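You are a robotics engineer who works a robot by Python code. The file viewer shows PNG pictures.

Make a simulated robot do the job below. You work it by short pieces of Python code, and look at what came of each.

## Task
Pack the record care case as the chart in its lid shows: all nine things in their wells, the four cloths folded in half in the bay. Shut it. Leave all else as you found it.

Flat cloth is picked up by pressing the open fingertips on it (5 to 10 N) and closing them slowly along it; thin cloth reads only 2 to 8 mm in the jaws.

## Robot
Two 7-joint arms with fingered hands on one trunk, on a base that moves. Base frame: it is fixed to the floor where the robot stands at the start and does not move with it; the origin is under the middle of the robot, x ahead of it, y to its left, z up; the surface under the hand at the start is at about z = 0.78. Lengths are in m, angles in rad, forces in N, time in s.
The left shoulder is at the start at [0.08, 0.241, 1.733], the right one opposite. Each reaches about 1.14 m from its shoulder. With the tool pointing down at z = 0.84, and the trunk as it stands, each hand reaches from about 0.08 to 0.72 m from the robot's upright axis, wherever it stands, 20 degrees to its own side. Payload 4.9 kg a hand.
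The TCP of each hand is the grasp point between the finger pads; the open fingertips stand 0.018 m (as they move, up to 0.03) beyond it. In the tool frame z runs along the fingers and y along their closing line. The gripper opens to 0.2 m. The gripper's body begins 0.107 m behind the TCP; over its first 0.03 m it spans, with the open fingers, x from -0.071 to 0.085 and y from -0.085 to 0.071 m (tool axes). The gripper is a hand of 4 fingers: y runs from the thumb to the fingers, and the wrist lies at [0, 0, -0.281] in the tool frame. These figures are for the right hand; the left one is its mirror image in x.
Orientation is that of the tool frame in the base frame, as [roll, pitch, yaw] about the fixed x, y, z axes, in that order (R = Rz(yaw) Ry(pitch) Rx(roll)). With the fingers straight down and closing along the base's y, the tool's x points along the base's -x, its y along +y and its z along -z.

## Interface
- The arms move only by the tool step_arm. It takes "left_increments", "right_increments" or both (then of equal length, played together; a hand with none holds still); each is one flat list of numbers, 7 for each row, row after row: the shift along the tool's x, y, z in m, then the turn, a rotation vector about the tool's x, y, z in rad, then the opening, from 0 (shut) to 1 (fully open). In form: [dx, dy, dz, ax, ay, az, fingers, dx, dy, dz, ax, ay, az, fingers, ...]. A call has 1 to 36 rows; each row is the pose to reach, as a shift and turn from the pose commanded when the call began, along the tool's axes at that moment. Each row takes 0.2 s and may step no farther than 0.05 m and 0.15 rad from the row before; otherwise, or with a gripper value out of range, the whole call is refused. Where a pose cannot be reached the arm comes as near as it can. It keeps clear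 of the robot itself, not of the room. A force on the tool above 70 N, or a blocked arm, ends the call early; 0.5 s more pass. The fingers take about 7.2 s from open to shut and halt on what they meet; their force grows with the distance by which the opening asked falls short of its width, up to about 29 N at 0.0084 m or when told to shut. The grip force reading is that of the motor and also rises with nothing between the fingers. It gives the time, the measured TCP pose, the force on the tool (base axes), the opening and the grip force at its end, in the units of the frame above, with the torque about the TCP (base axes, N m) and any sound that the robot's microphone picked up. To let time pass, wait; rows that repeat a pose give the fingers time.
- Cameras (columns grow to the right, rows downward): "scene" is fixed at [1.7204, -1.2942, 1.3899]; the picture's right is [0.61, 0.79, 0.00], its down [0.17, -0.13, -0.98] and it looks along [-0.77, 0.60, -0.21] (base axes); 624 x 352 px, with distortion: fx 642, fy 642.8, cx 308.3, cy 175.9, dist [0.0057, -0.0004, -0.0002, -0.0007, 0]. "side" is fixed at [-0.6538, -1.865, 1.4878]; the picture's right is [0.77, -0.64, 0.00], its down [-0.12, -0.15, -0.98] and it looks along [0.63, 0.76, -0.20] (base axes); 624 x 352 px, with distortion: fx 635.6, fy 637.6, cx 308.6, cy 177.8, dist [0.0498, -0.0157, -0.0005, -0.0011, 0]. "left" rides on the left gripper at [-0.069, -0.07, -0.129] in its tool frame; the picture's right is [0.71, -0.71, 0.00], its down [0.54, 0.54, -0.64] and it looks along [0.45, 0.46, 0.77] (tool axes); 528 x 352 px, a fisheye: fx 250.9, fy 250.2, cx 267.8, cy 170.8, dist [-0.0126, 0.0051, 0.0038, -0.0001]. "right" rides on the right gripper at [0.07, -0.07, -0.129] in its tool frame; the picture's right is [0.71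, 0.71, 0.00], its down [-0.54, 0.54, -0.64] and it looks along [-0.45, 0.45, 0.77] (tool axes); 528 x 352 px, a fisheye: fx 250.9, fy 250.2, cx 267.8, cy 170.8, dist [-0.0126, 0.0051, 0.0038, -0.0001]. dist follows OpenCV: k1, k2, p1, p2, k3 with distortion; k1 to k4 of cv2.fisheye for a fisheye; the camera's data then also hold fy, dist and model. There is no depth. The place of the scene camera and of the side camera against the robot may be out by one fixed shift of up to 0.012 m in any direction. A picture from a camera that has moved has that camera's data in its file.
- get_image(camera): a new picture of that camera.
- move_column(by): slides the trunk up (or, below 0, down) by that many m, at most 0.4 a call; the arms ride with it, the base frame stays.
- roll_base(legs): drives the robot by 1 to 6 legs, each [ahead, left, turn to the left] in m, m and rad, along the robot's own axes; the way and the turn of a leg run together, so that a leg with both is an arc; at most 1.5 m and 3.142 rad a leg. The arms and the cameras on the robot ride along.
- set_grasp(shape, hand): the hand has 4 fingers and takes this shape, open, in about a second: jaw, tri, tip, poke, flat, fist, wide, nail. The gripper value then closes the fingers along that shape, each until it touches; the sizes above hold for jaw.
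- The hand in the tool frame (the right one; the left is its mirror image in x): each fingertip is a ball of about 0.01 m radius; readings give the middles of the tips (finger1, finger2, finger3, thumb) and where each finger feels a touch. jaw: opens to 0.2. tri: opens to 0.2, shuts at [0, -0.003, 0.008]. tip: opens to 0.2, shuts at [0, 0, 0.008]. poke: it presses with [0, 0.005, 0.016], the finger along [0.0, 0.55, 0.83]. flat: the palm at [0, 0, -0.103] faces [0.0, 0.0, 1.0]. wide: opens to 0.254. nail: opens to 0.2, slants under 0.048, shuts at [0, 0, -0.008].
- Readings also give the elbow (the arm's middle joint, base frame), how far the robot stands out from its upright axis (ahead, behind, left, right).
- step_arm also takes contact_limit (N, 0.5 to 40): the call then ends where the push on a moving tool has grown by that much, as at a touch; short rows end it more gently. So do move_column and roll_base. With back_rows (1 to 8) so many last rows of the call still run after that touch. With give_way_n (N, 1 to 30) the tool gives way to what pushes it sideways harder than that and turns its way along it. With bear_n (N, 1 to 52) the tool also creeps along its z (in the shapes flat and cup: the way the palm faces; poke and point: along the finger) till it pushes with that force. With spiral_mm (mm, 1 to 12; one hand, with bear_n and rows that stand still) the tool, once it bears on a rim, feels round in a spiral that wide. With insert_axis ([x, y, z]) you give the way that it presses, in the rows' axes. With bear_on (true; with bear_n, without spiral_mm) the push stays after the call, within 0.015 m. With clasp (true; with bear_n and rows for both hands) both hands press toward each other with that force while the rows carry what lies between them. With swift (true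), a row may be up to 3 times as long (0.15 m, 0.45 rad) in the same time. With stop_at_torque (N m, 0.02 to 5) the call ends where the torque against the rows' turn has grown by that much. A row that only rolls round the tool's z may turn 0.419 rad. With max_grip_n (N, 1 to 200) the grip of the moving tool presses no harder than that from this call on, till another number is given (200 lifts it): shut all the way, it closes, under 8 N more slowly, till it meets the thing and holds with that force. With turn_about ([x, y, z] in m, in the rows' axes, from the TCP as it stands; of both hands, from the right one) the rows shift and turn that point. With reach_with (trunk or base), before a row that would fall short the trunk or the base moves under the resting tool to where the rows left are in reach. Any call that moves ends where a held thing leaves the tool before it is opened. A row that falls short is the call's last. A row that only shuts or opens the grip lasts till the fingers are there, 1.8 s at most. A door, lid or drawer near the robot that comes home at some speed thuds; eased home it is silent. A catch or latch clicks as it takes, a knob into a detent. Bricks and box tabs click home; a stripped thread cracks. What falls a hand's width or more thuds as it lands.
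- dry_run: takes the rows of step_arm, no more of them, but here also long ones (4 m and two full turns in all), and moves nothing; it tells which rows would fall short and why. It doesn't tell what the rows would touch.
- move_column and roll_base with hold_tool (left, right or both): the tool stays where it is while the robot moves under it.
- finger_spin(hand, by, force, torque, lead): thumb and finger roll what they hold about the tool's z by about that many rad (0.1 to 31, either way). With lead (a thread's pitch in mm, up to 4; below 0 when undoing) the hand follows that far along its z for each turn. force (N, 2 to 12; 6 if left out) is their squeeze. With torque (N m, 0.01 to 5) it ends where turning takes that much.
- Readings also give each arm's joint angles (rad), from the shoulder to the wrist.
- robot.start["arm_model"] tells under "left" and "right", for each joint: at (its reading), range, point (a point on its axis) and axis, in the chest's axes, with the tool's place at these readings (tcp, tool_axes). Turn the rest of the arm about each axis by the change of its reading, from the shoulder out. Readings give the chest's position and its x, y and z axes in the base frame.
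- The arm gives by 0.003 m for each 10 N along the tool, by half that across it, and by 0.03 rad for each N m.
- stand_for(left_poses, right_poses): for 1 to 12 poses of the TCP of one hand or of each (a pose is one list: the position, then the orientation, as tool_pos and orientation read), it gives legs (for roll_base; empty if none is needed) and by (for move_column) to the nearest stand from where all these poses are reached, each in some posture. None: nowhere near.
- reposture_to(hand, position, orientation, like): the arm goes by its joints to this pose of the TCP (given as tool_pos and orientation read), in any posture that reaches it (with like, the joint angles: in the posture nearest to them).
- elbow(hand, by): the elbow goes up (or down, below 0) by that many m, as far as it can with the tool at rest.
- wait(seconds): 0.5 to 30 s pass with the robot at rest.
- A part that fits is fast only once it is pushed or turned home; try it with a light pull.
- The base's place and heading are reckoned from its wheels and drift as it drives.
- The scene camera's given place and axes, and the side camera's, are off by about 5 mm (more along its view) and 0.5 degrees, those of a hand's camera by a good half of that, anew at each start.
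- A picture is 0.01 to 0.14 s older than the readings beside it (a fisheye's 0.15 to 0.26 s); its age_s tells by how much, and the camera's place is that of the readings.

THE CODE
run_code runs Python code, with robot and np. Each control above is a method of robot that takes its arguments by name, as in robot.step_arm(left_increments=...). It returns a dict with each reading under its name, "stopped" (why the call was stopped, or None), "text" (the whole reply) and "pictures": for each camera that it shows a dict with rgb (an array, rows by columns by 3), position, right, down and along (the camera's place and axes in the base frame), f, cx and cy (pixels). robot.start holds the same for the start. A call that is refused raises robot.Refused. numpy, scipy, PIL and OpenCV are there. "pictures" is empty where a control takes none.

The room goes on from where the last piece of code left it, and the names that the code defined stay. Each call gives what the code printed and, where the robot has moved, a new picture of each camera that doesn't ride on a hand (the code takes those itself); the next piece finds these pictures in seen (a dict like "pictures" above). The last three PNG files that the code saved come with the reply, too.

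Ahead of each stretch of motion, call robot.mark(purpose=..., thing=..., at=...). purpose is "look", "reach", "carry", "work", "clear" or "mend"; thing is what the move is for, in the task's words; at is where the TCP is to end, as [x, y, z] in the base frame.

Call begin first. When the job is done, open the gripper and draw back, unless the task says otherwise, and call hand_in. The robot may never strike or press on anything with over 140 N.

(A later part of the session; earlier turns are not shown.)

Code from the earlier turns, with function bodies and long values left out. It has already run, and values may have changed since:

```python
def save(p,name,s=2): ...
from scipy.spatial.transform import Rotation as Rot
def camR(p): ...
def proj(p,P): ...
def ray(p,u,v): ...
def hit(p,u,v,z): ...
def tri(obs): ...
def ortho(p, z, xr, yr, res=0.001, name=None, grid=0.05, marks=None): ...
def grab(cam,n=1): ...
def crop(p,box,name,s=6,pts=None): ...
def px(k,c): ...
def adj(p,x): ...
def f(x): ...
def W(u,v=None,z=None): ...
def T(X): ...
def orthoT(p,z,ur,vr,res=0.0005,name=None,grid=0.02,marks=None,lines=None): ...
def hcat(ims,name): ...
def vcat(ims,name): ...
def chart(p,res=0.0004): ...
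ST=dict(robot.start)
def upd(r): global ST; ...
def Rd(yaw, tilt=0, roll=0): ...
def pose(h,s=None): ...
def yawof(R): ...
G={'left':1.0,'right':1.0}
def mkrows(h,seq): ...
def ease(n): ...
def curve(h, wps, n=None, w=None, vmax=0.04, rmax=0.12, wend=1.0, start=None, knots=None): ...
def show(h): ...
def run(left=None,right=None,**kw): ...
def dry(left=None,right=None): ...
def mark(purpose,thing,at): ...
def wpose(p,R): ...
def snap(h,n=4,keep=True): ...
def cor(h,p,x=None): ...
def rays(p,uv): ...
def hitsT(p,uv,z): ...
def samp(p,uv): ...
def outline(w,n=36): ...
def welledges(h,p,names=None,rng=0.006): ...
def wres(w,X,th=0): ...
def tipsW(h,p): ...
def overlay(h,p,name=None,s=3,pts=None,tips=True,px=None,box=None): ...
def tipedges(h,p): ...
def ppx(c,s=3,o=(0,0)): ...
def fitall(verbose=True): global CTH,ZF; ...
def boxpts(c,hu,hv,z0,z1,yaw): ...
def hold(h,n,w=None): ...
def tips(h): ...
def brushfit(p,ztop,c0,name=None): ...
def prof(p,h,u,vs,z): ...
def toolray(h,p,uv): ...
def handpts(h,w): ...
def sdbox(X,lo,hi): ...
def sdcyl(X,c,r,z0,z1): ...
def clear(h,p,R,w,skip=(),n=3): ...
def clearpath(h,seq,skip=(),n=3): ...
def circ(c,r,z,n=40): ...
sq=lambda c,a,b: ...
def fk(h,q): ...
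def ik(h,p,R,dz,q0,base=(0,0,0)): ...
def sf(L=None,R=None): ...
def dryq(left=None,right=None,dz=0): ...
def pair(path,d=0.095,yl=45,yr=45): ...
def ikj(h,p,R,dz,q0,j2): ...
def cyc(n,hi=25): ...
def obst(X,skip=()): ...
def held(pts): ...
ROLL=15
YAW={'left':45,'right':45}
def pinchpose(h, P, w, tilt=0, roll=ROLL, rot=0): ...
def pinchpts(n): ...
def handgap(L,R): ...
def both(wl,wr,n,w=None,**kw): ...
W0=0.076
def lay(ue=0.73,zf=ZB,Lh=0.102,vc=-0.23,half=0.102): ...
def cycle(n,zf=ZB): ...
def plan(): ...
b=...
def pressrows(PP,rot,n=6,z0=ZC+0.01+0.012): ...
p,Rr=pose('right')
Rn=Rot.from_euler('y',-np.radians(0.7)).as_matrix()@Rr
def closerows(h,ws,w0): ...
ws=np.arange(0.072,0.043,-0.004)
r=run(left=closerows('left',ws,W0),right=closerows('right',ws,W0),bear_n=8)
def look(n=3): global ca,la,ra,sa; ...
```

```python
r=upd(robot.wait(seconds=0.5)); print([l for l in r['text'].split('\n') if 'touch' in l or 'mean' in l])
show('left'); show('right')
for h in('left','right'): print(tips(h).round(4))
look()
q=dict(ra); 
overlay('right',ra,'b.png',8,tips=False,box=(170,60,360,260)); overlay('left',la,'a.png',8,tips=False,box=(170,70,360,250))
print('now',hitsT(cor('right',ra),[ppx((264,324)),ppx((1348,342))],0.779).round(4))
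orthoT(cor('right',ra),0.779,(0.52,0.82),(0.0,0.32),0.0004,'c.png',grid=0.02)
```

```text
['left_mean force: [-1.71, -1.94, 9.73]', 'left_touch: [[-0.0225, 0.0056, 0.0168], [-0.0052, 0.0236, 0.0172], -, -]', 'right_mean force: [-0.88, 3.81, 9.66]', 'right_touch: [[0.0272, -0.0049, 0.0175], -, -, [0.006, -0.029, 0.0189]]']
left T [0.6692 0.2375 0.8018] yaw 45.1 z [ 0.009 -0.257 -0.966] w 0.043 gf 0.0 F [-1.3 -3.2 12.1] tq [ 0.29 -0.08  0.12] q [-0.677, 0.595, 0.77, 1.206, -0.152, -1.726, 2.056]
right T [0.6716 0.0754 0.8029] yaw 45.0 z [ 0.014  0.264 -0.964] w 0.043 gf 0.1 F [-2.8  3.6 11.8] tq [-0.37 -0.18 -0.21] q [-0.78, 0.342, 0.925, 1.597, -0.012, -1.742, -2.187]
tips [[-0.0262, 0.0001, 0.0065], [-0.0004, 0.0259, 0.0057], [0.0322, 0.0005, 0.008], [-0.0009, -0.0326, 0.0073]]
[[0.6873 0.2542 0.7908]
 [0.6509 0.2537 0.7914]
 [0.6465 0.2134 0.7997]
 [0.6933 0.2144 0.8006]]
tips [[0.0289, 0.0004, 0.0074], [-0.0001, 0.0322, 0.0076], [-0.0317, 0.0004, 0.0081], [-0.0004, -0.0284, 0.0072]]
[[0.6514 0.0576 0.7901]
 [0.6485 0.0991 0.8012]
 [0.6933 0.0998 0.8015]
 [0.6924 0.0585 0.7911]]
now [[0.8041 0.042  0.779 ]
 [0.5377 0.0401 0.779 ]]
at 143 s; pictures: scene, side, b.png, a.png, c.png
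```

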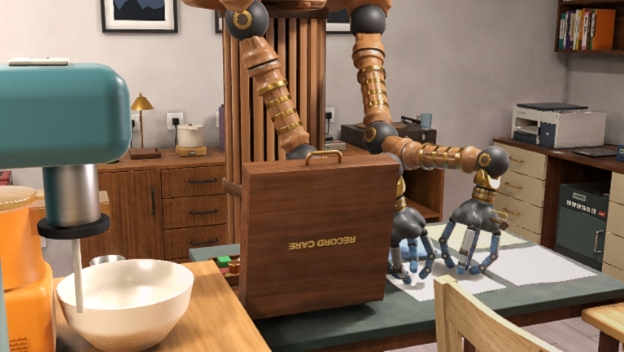

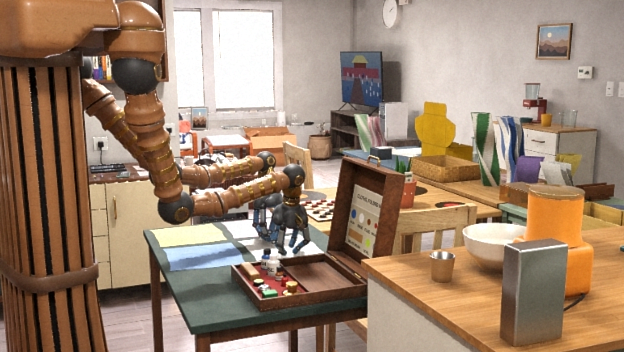

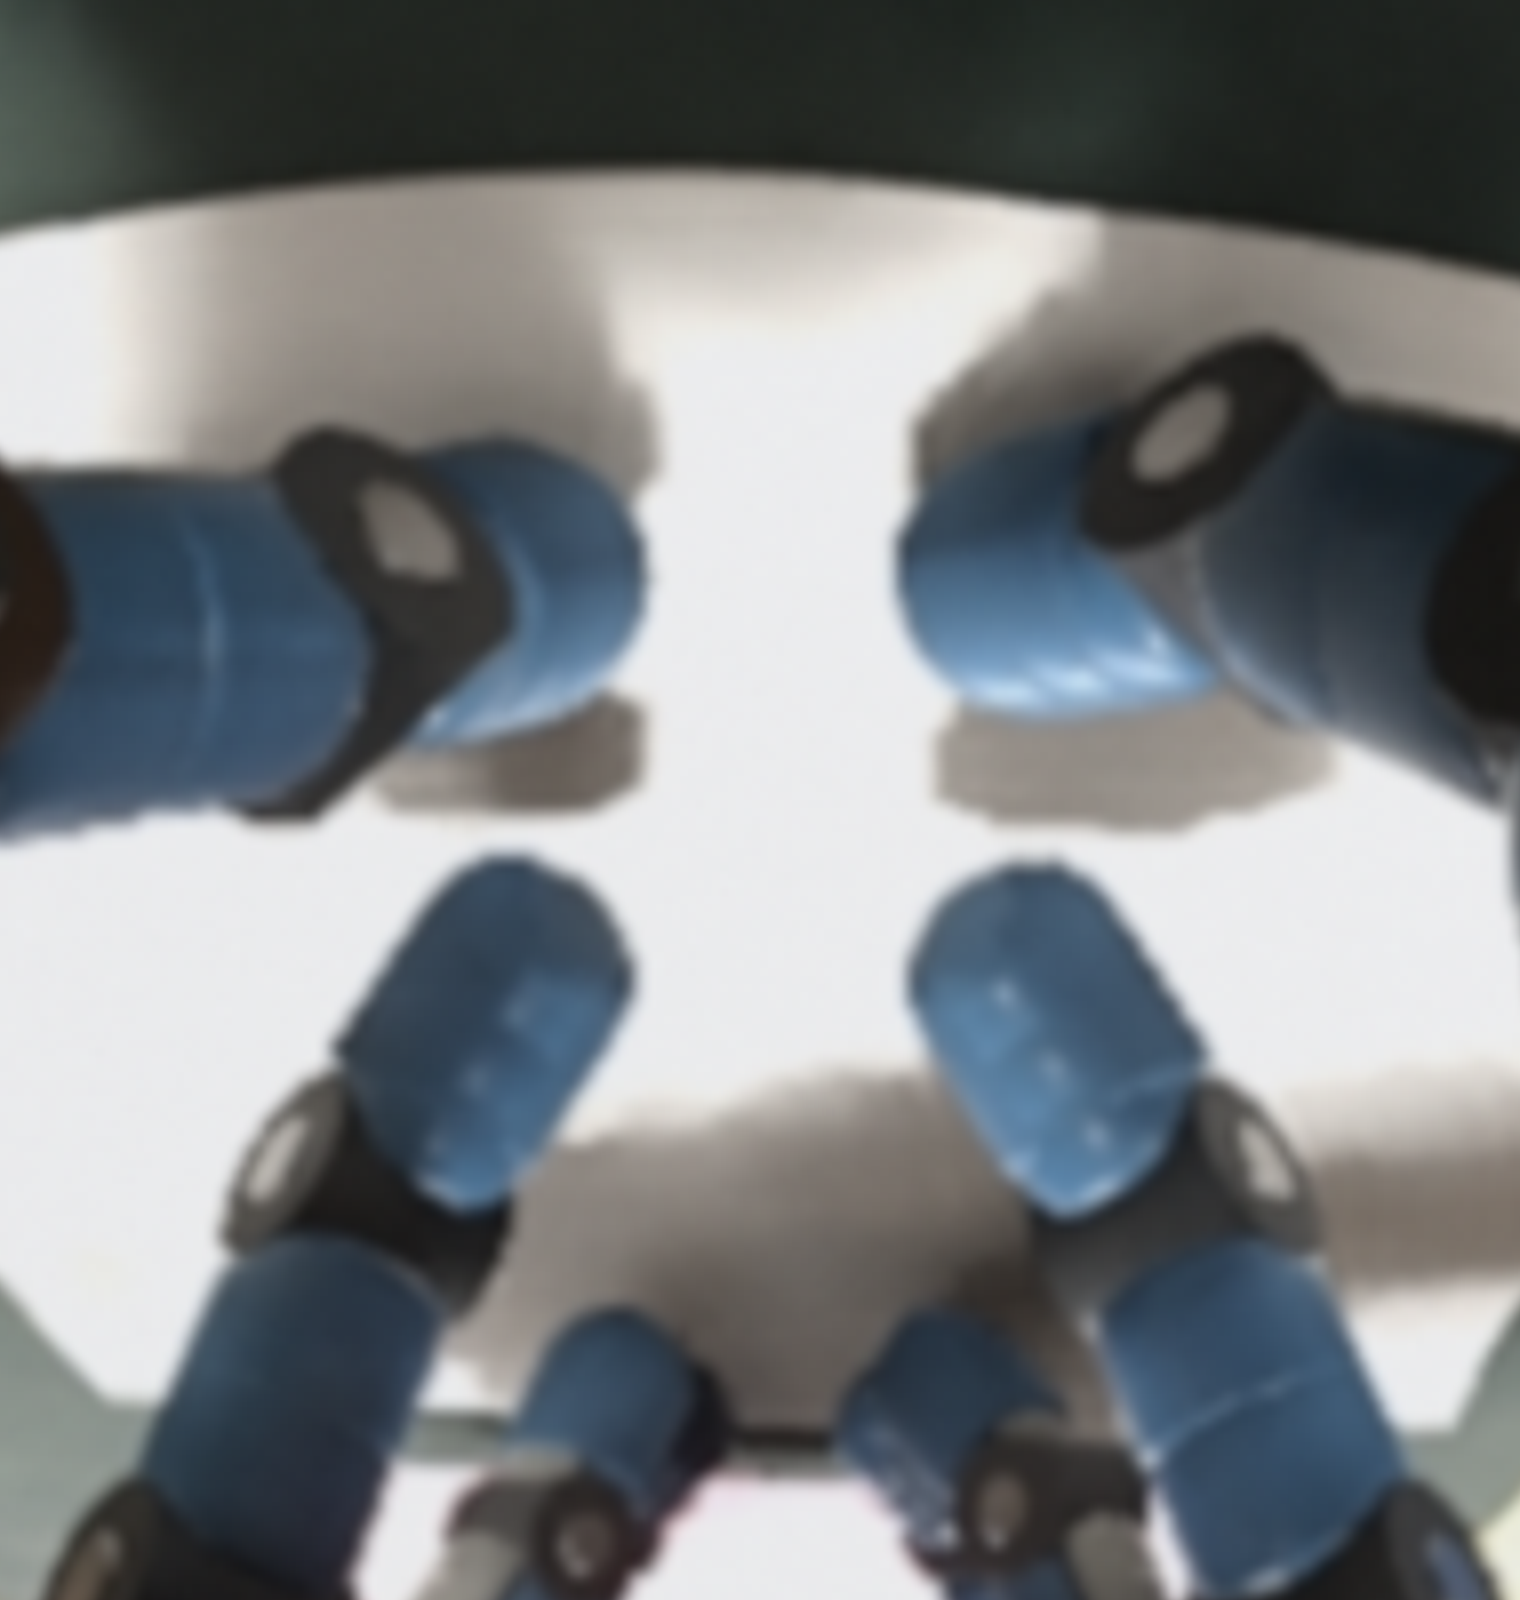

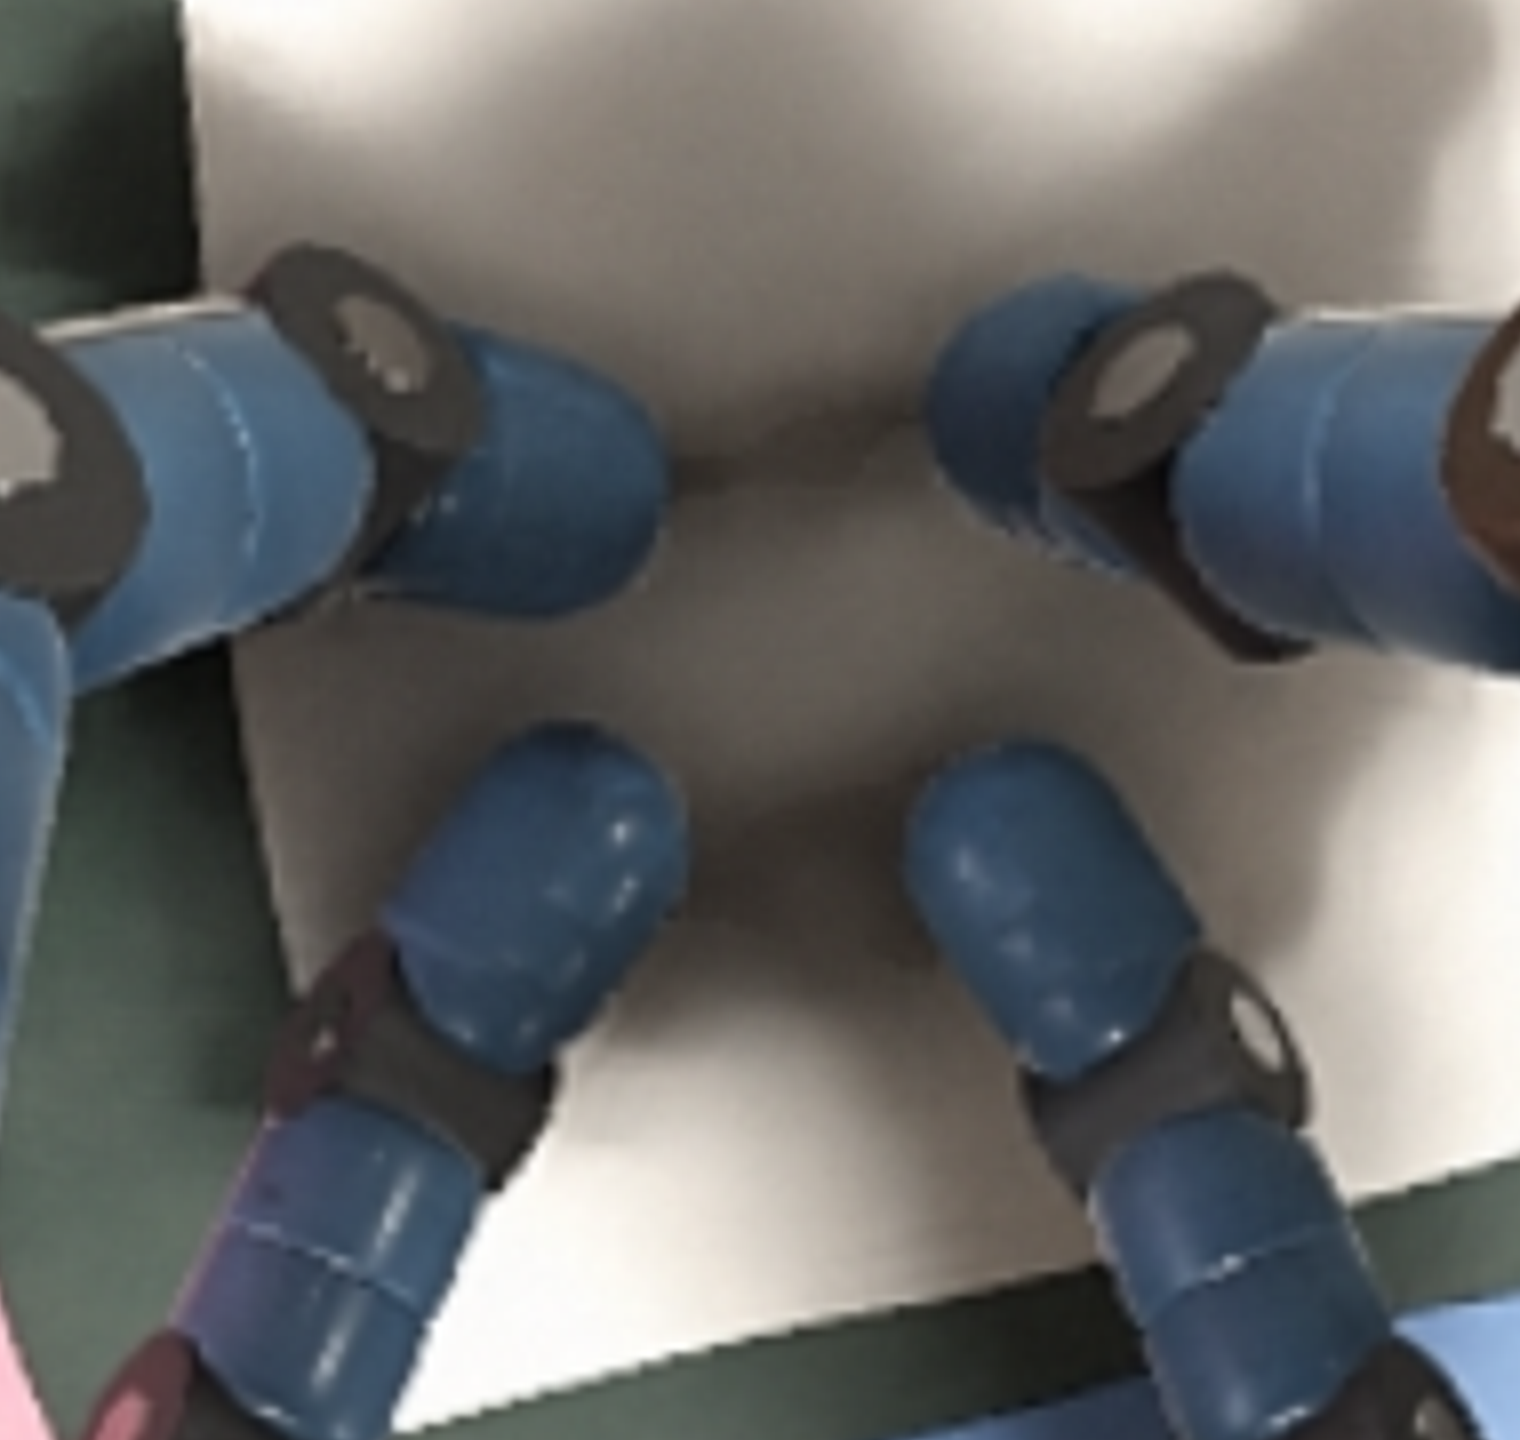

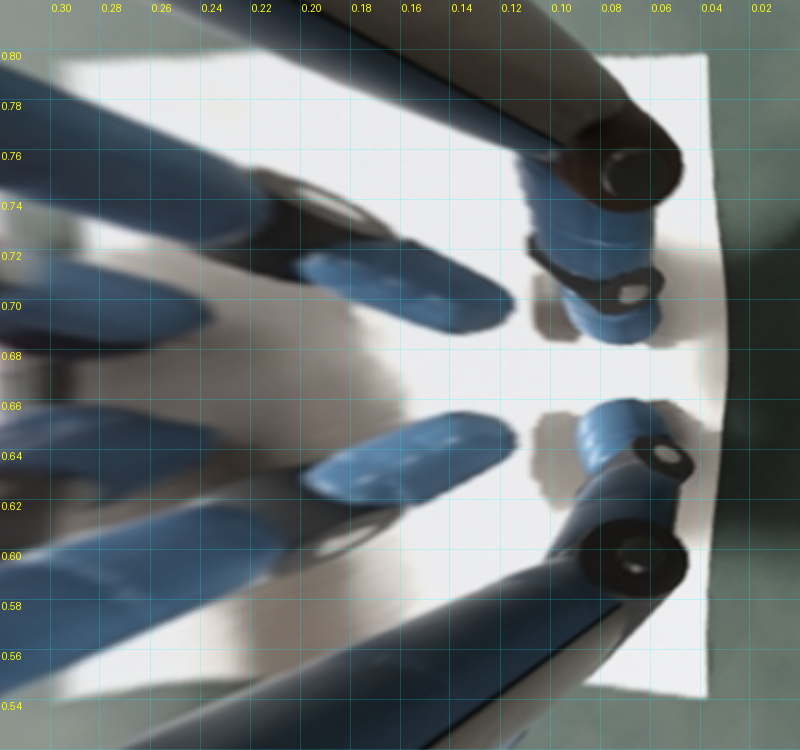

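```python
mark('work','white cloth',pose('left')[0])
def unroll(h,n,w):
    p,Rr=pose(h); sg=1 if h=='left' else -1
    P=p+Rr@Rd(YAW[h]).T@np.array([0,sg*0.7071*(w/2+0.009),-0.008]); out=[]
    for i in range(1,n+1):
        M=Rot.from_euler('x',np.radians(sg*ROLL*i/n)).as_matrix(); out.append((P+M@(p-P)+[0,0,0.002*i/n],M@Rr,w/0.2))
    return out
o={h:unroll(h,5,0.043) for h in('left','right')}
for h in o: o[h]+=[o[h][-1]]*4
print(handgap(o['left'],o['right']))
r=run(left=o['left'],right=o['right'],bear_n=8)
for h in('left','right'): print(tips(h).round(4))
```

```text
(0.0273, 4)
t 145.1 stopped: None ['right_touch: [[0.0309, 0.004, 0.02], -, -, -]', "left joints allow a turn about the tool's z of: [5.585, -1.047]", "right joints allow a turn about the tool's z of: [1.745, -1.047]"]
left T [0.6686 0.2365 0.8005] yaw 46.0 z [ 0.001  0.006 -1.   ] w 0.0423 gf 0.1 F [-2.7 -0.5  6.9] tq [0.19 0.05 0.16] q [-0.742, 0.567, 0.667, 1.232, -0.347, -1.684, 2.173]
right T [0.6712 0.0765 0.7996] yaw 46.0 z [ 0.006  0.001 -1.   ] w 0.0434 gf 0.0 F [-0.8 -0.4  5.5] tq [-0.11  0.12 -0.1 ] q [-0.768, 0.4, 0.801, 1.51, -0.291, -1.778, -2.115]
tips [[-0.0318, 0.0012, 0.0087], [-0.0002, 0.0336, 0.0099], [0.0322, 0.0005, 0.008], [-0.0003, -0.0311, 0.0078]]
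[[0.6899 0.2603 0.792 ]
 [0.6446 0.26   0.7907]
 [0.6459 0.2137 0.7923]
 [0.6912 0.2152 0.7926]]
tips [[0.0323, 0.0002, 0.0094], [-0.0017, 0.0312, 0.0091], [-0.0317, 0.0004, 0.0081], [-0.0002, -0.0329, 0.0087]]
[[0.6487 0.0534 0.79  ]
 [0.65   0.0994 0.7904]
 [0.693  0.0995 0.7917]
 [0.6951 0.0538 0.791 ]]
at 145 s; pictures: scene, side
```

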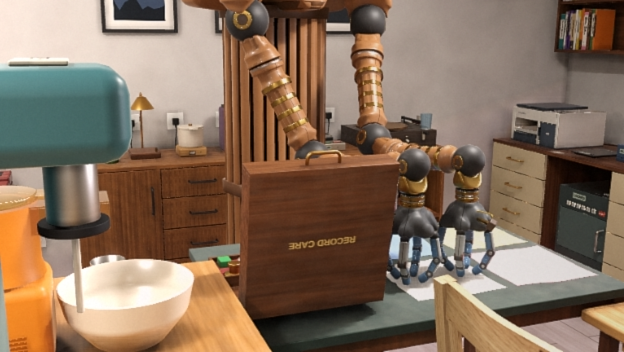

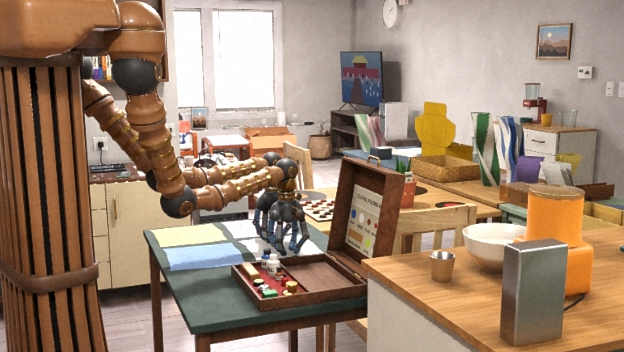

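```python
print({k:v for k,v in ST.items() if k not in ('pictures','text')})
look()
```

```text
{'stopped': None, 't': 145.1, 'left_tool_pos': [0.709, 0.0183, 0.8005], 'left_orientation': [3.138, 0.005, -2.653], 'left_contact_force': [-2.7, 0.3, 6.9], 'left_torque': [0.2, -0.01, 0.16], 'left_gripper_width': 0.0423, 'left_grasp_force': 0.1, 'left_shape': 'jaw', 'left_fingertips': [[-0.0318, 0.0012, 0.0087], [-0.0002, 0.0336, 0.0099], [0.0322, 0.0005, 0.008], [-0.0003, -0.0311, 0.0078]], 'left_joint angles': [-0.742, 0.567, 0.667, 1.232, -0.347, -1.684, 2.173], 'left_elbow': [0.295, 0.079, 1.074], 'right_tool_pos': [0.662, -0.1347, 0.7996], 'right_orientation': [-3.138, 0.005, -2.653], 'right_contact_force': [-0.9, -0.1, 5.5], 'right_torque': [-0.07, 0.15, -0.1], 'right_gripper_width': 0.0434, 'right_grasp_force': 0.0, 'right_shape': 'jaw', 'right_fingertips': [[0.0323, 0.0002, 0.0094], [-0.0017, 0.0312, 0.0091], [-0.0317, 0.0004, 0.0081], [-0.0002, -0.0329, 0.0087]], 'right_joint angles': [-0.768, 0.4, 0.801, 1.51, -0.291, -1.778, -2.115], 'right_elbow': [0.245, -0.123, 1.033], 'trunk travel left (down, up)': [-0.451, 0.389], 'robot x, y, heading': [0.0011, -0.0012, 0.003], 'stands out': [0.83, 0.3, 0.35, 0.35], 'chest position': [0.0046, -0.0005, 1.4332], 'chest axes': [[1.0, 0.0, -0.0033], [0.0, 1.0, 0.0003], [0.0033, -0.0003, 1.0]], 'arm_model': {'left': {'at': [-1.43431, 0.82676, 1.44286, 1.63153, -0.82519, -1.70519, 1.47655], 'range': [[-1.8675, 1.8675], [-1.15192, 2.16421], [-2.56563, 2.56563], [0.03491, 2.56563], [-2.86234, 2.86234], [-2.00713, 2.00713], [-3.00197, 3.00197]], 'point': [[0.076, 0.2468, 0.1098], [0.0762, 0.2464, -0.0005], [0.0899, 0.1483, -0.091], [0.1628, -0.0785, -0.2982], [0.2998, -0.0961, -0.3078], [0.5766, -0.0697, -0.2694], [0.5769, -0.0701, -0.3394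]], 'axis': [[-0.0022, 0.0032, 1.0], [-0.9907, -0.1361, -0.0017], [-0.1016, 0.7311, 0.6747], [-0.0366, -0.6805, 0.7319], [-0.9861, -0.094, -0.1367], [0.0941, -0.9955, 0.0061], [-0.0033, 0.0058, 1.0]], 'slides': [False, False, False, False, False, False, False], 'tcp': [0.5776, -0.0714, -0.5501], 'tool_axes': [[-1.0, 0.0, -0.0033], [0.0, 1.0, -0.0058], [0.0033, -0.0058, -1.0]]}, 'right': {'at': [-0.99728, -0.76637, 1.23901, 2.00277, 0.71681, -1.66749, -1.6146], 'range': [[-1.8675, 1.8675], [-1.15192, 2.16421], [-2.56563, 2.56563], [0.03491, 2.56563], [-2.86234, 2.86234], [-2.00713, 2.00713], [-3.00197, 3.00197]], 'point': [[0.076, -0.2351, 0.1114], [0.0762, -0.2355, 0.0011], [0.026, -0.3139, -0.0955], [-0.0532, -0.5101, -0.3299], [0.08, -0.5432, -0.3478], [0.3591, -0.5552, -0.32], [0.3593, -0.5556, -0.39]], 'axis': [[0.0022, -0.0032, -1.0], [0.8399, -0.5427, 0.0035], [-0.3748, -0.5848, -0.7194], [-0.0975, -0.7468, 0.6578], [0.9942, -0.0428, 0.0988], [-0.0435, -0.999, 0.0054], [0.002, -0.0054, -1.0]], 'slides': [False, False, False, False, False, False, False], 'tcp': [0.3597, -0.5567, -0.6008], 'tool_axes': [[-1.0, -0.0003, -0.002], [-0.0003, 1.0, -0.0054], [0.002, -0.0054, -1.0]]}}, "right joints allow a turn about the tool's z of": [1.745, -1.047], 'left_mean force': [-2.33, -1.09, 6.31], 'right_mean force': [0.44, 0.51, 5.85], 'right_touch': [[0.0309, 0.004, 0.02], None, None, None], 'stopped in row 5 (right hand)': "the force on the tool changed by as much as was asked; the commanded pose now lies on the row's line, as far along as the tool got", "left joints allow a turn about the tool's z of": [5.585, -1.047], 'left_touch': [[-0.0225, 0.0056, 0.0168], [-0.0052, 0.0236, 0.0172], None, None]}
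at 145 s; pictures: a.png, b.png
```

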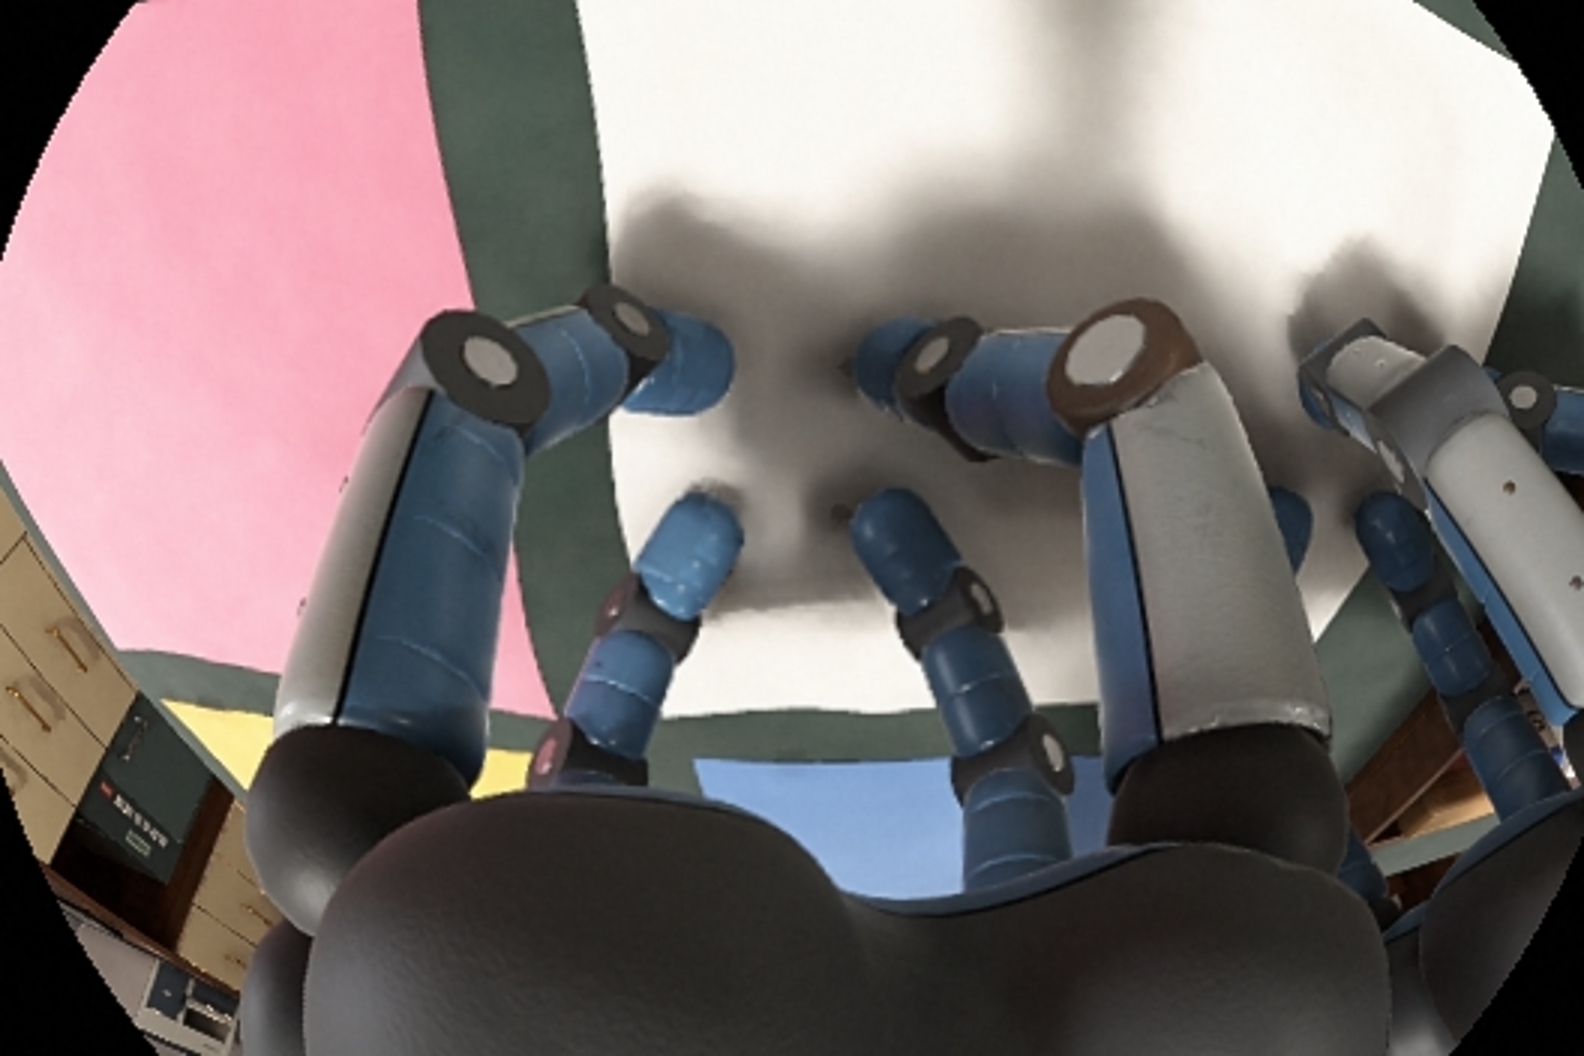

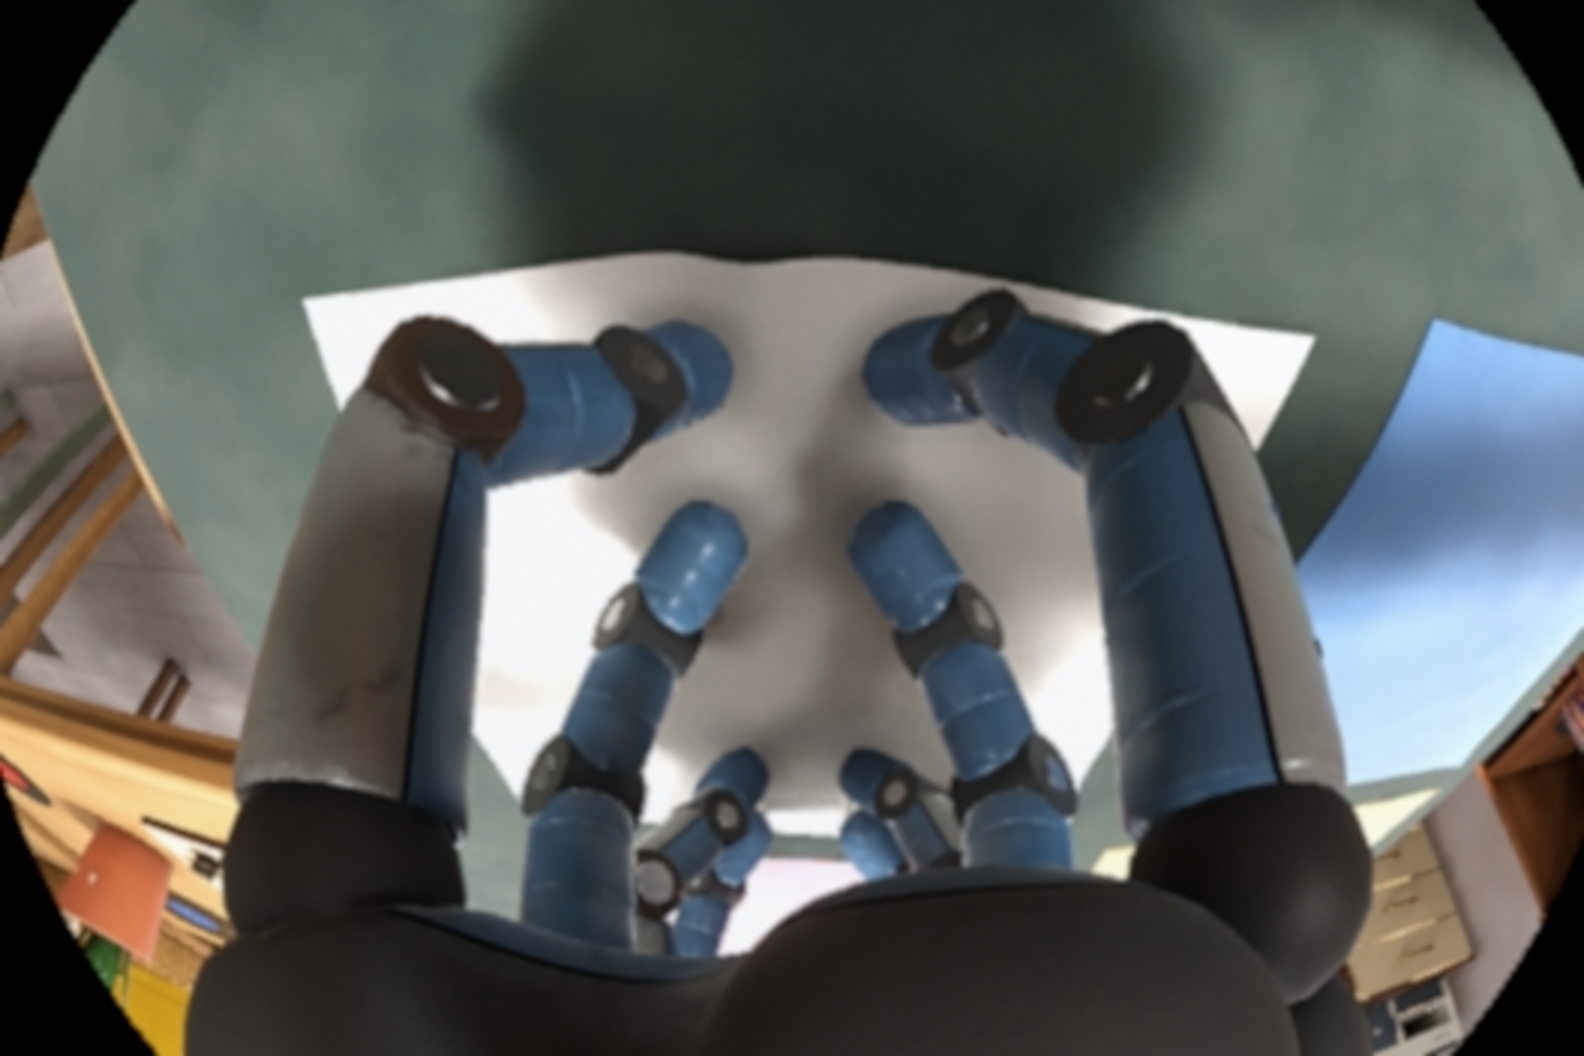

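```python
mark('reach','white cloth',(0.67,0.157,0.80))
ws=[0.043]*4+list(np.arange(0.039,0.010,-0.004))+[0,0,0]
def crow(h,ws,dz=0.001):
    p,R=pose(h); return [(p-np.array([0,0,dz]),R,w/0.2) for w in ws]
for k in ('left_touch','right_touch'): ST.pop(k,None)
r=run(crow('left',ws),crow('right',ws),bear_n=8)
print(r['text'])
look()
```

```text
t 147.1 stopped: stopped in row 5 (left hand): the held thing left the tool; the commanded pose is now the measured one ["left joints allow a turn about the tool's z of: [5.585, -1.047]", "right joints allow a turn about the tool's z of: [1.745, -1.047]", 'stopped in row 5 (left hand): the held thing left the tool; the commanded pose is now the measured one']
left T [0.669  0.2371 0.7993] yaw 45.9 z [ 0.006  0.001 -1.   ] w 0.0385 gf 0.1 F [-0.9 -0.1  7.6] tq [ 0.12 -0.01  0.  ] q [-0.744, 0.562, 0.668, 1.237, -0.339, -1.679, 2.169]
right T [0.6717 0.0757 0.7964] yaw 46.0 z [ 0.006  0.004 -1.   ] w 0.0325 gf 6.0 F [0.2 0.3 0.1] tq [-0.14 -0.   -0.11] q [-0.766, 0.396, 0.799, 1.508, -0.284, -1.772, -2.114]
t: 147.1
left_tool_pos: [0.7095, 0.0188, 0.7993]
left_orientation: [-3.138, 0.005, -2.655]
left_contact_force: [-0.9, 0.2, 7.6]
left_mean force: [-1.89, 0.46, 5.93]
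left_torque: [0.11, -0.05, 0.0]
left_gripper_width: 0.0385
left_grasp_force: 0.1
left_shape: jaw
left_fingertips: [[-0.0276, 0.0, 0.0067], [-0.0001, 0.0288, 0.0064], [0.0271, -0.0004, 0.0067], [-0.0011, -0.0274, 0.0064]]
left_joint angles: [-0.744, 0.562, 0.668, 1.237, -0.339, -1.679, 2.169]
left_elbow: [0.293, 0.08, 1.072]
right_tool_pos: [0.6622, -0.1356, 0.7964]
right_orientation: [-3.14, 0.007, -2.653]
right_contact_force: [0.3, 0.2, 0.1]
right_mean force: [-1.24, -0.64, 5.66]
right_torque: [-0.13, 0.04, -0.11]
right_gripper_width: 0.0325
right_grasp_force: 6.0
right_shape: jaw
right_fingertips: [[0.018, -0.0006, 0.0043], [-0.0005, 0.0172, 0.0038], [-0.0168, 0.0003, 0.0048], [-0.0002, -0.021, 0.0053]]
right_joint angles: [-0.766, 0.396, 0.799, 1.508, -0.284, -1.772, -2.114]
right_elbow: [0.244, -0.124, 1.032]
left joints allow a turn about the tool's z of: [5.585, -1.047]
right joints allow a turn about the tool's z of: [1.745, -1.047]
trunk travel left (down, up): [-0.451, 0.389]
robot x, y, heading: [0.0012, -0.0012, 0.003]
stands out: [0.83, 0.3, 0.35, 0.35]
chest position: [0.0055, -0.0006, 1.4333]
chest axes: [[1.0, 0.0001, -0.0039], [-0.0001, 1.0, 0.0004], [0.0039, -0.0004, 1.0]]
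stopped in row 5 (left hand): the held thing left the tool; the commanded pose is now the measured one
at 148 s; pictures: scene, side, a.png, b.png
```

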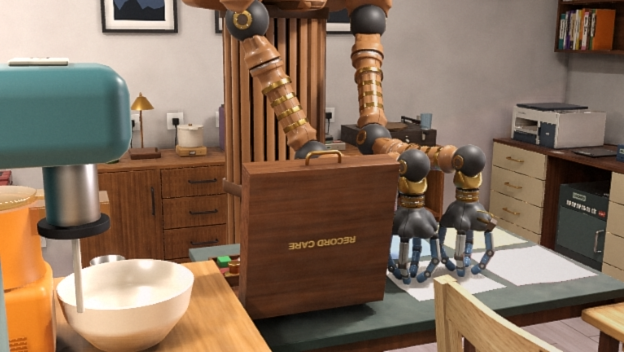

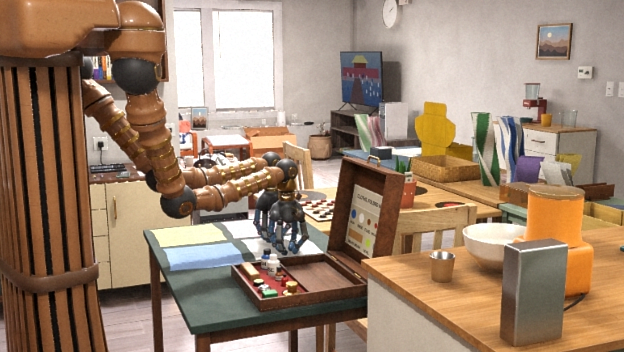

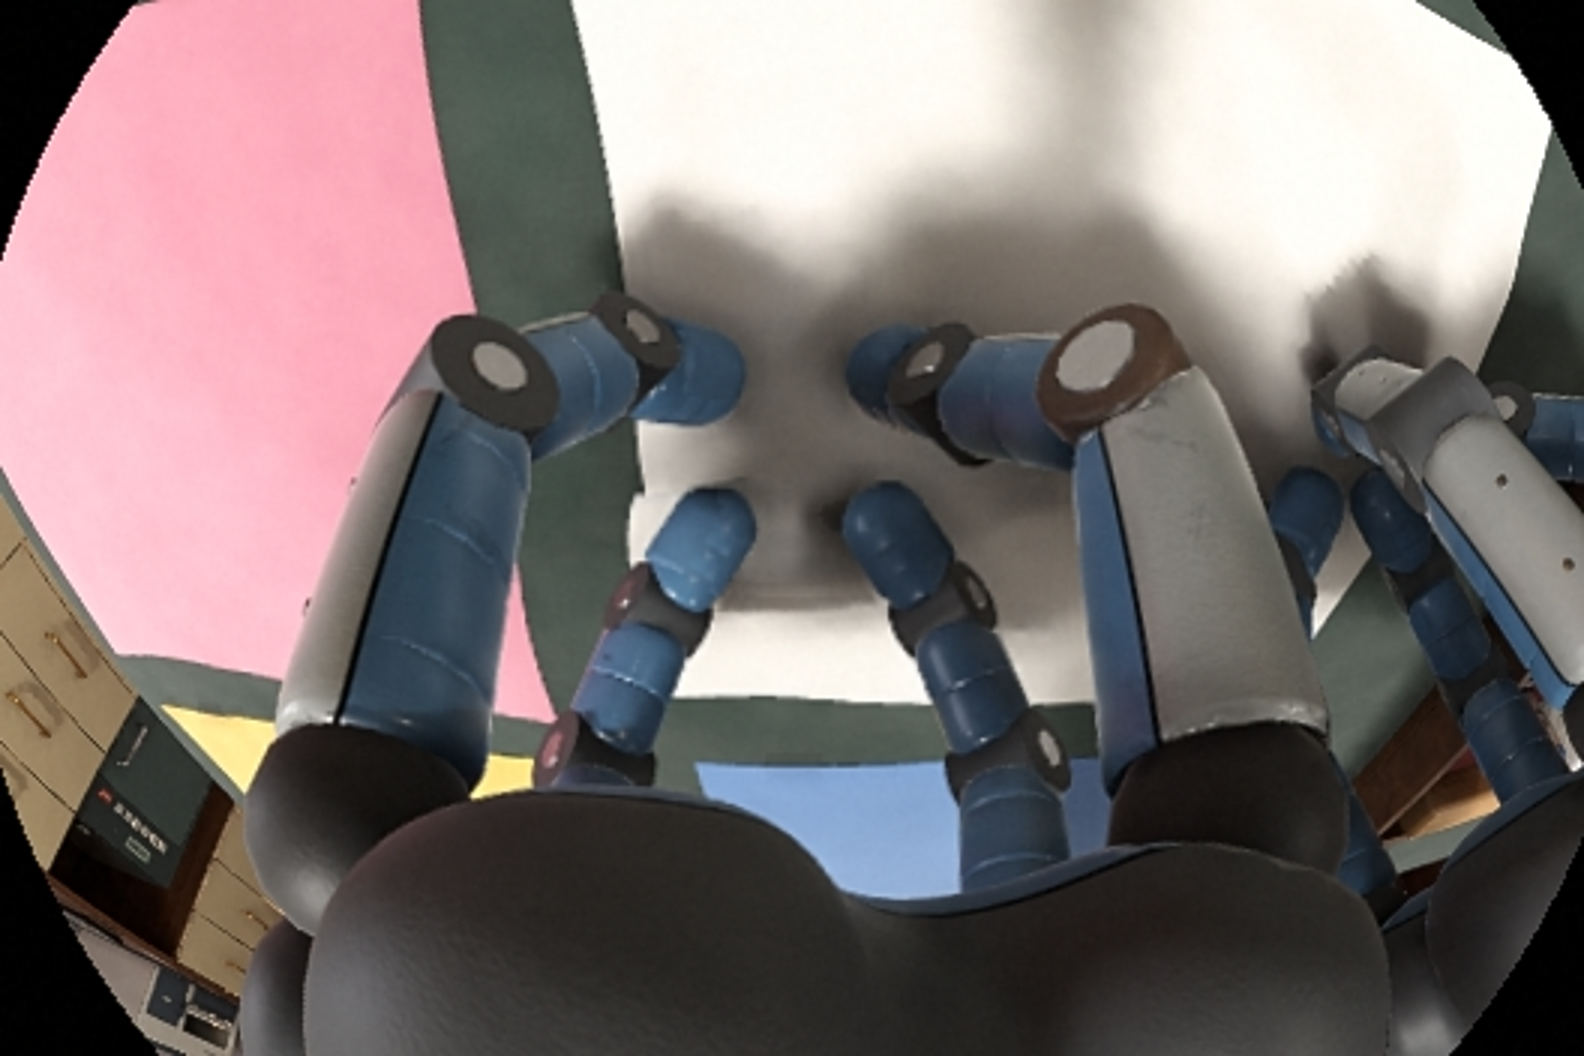

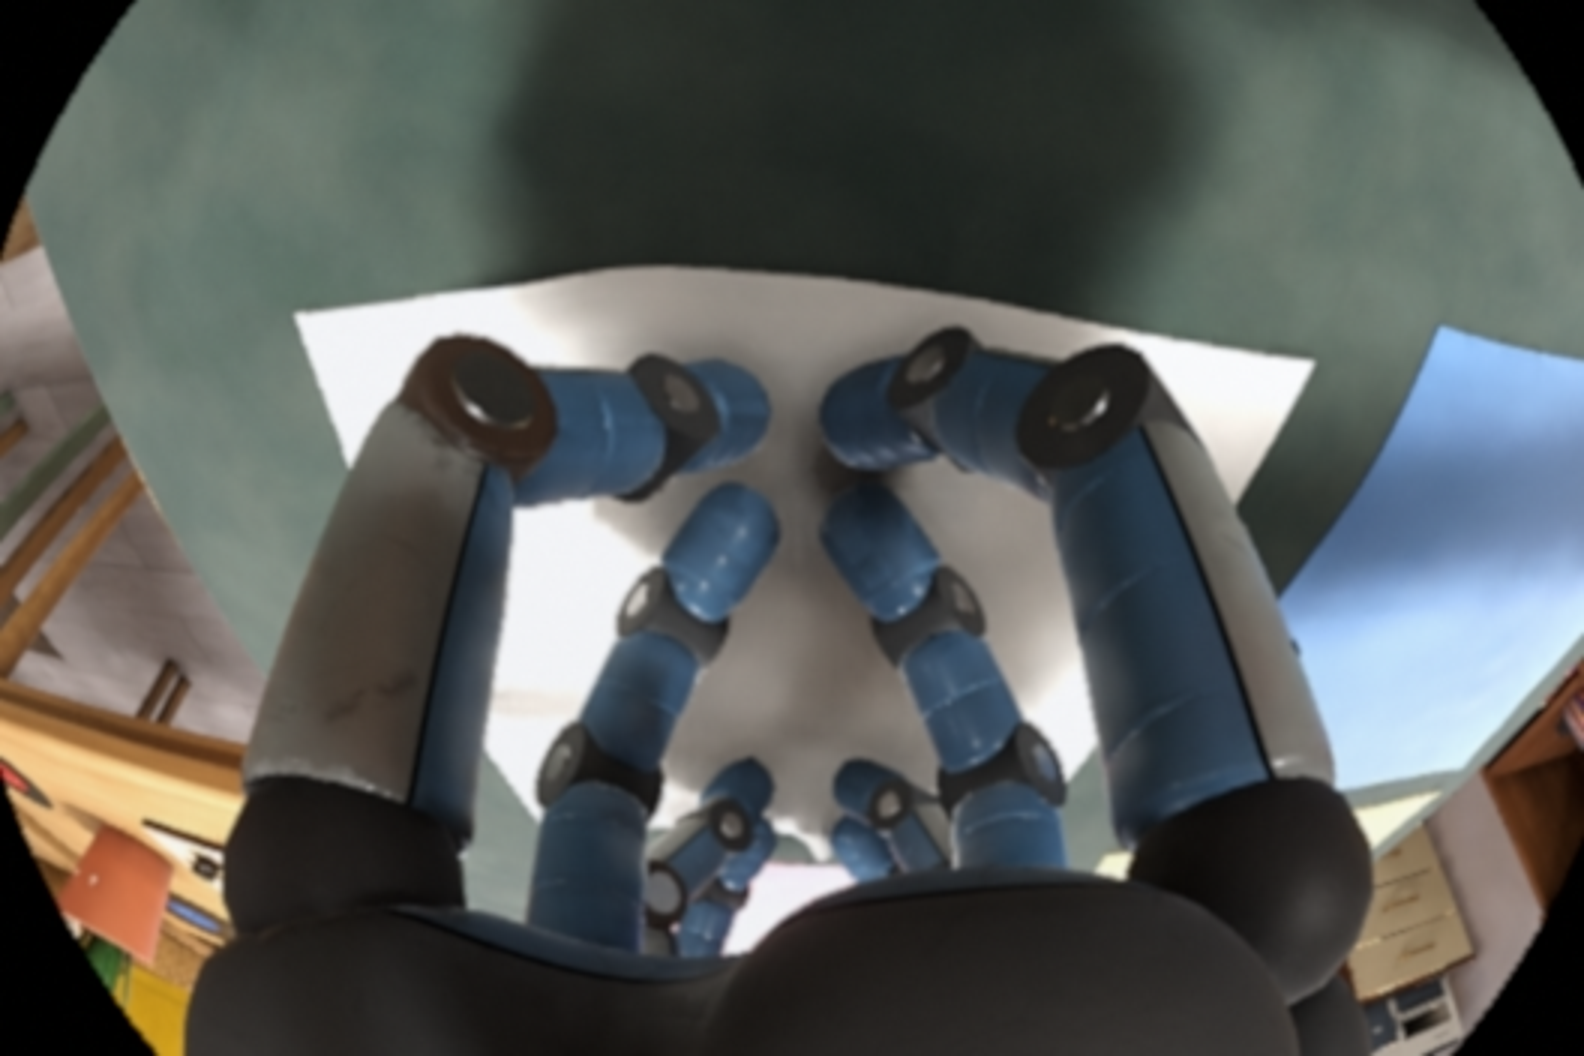

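```python
G['left']=0.039/0.2; G['right']=0.039/0.2
r=upd(robot.wait(seconds=0.5)); print(r['text'])
look()
a=crop(ra,(230,230,310,300),'c.png',12)
```

```text
t: 148.2
left_tool_pos: [0.7095, 0.019, 0.8001]
left_orientation: [-3.138, 0.007, -2.655]
left_contact_force: [-0.5, 0.8, 8.4]
left_mean force: [-0.67, 0.74, 8.5]
left_torque: [0.05, -0.08, 0.0]
left_gripper_width: 0.0395
left_grasp_force: 0.1
left_shape: jaw
left_fingertips: [[-0.0297, 0.0002, 0.0083], [-0.0003, 0.0287, 0.0081], [0.03, -0.0001, 0.0075], [0.0004, -0.0314, 0.0075]]
left_joint angles: [-0.744, 0.564, 0.667, 1.236, -0.342, -1.679, 2.171]
left_elbow: [0.294, 0.08, 1.073]
right_tool_pos: [0.6625, -0.1347, 0.7988]
right_orientation: [-3.138, 0.009, -2.653]
right_contact_force: [-0.2, 0.6, 5.7]
right_mean force: [-0.36, 0.64, 5.01]
right_torque: [-0.04, 0.01, -0.11]
right_gripper_width: 0.0403
right_grasp_force: 0.2
right_shape: jaw
right_fingertips: [[0.0276, 0.0004, 0.0065], [-0.0004, 0.0289, 0.0075], [-0.0285, -0.0003, 0.0082], [-0.0005, -0.0292, 0.0085]]
right_joint angles: [-0.766, 0.398, 0.799, 1.51, -0.288, -1.773, -2.114]
right_elbow: [0.245, -0.124, 1.032]
trunk travel left (down, up): [-0.451, 0.389]
robot x, y, heading: [0.0012, -0.0012, 0.003]
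stands out: [0.83, 0.3, 0.35, 0.35]
chest position: [0.0046, -0.0003, 1.4333]
chest axes: [[1.0, 0.0, -0.0032], [0.0, 1.0, 0.0002], [0.0032, -0.0002, 1.0]]
at 148 s; pictures: scene, side, a.png, b.png, c.png
```

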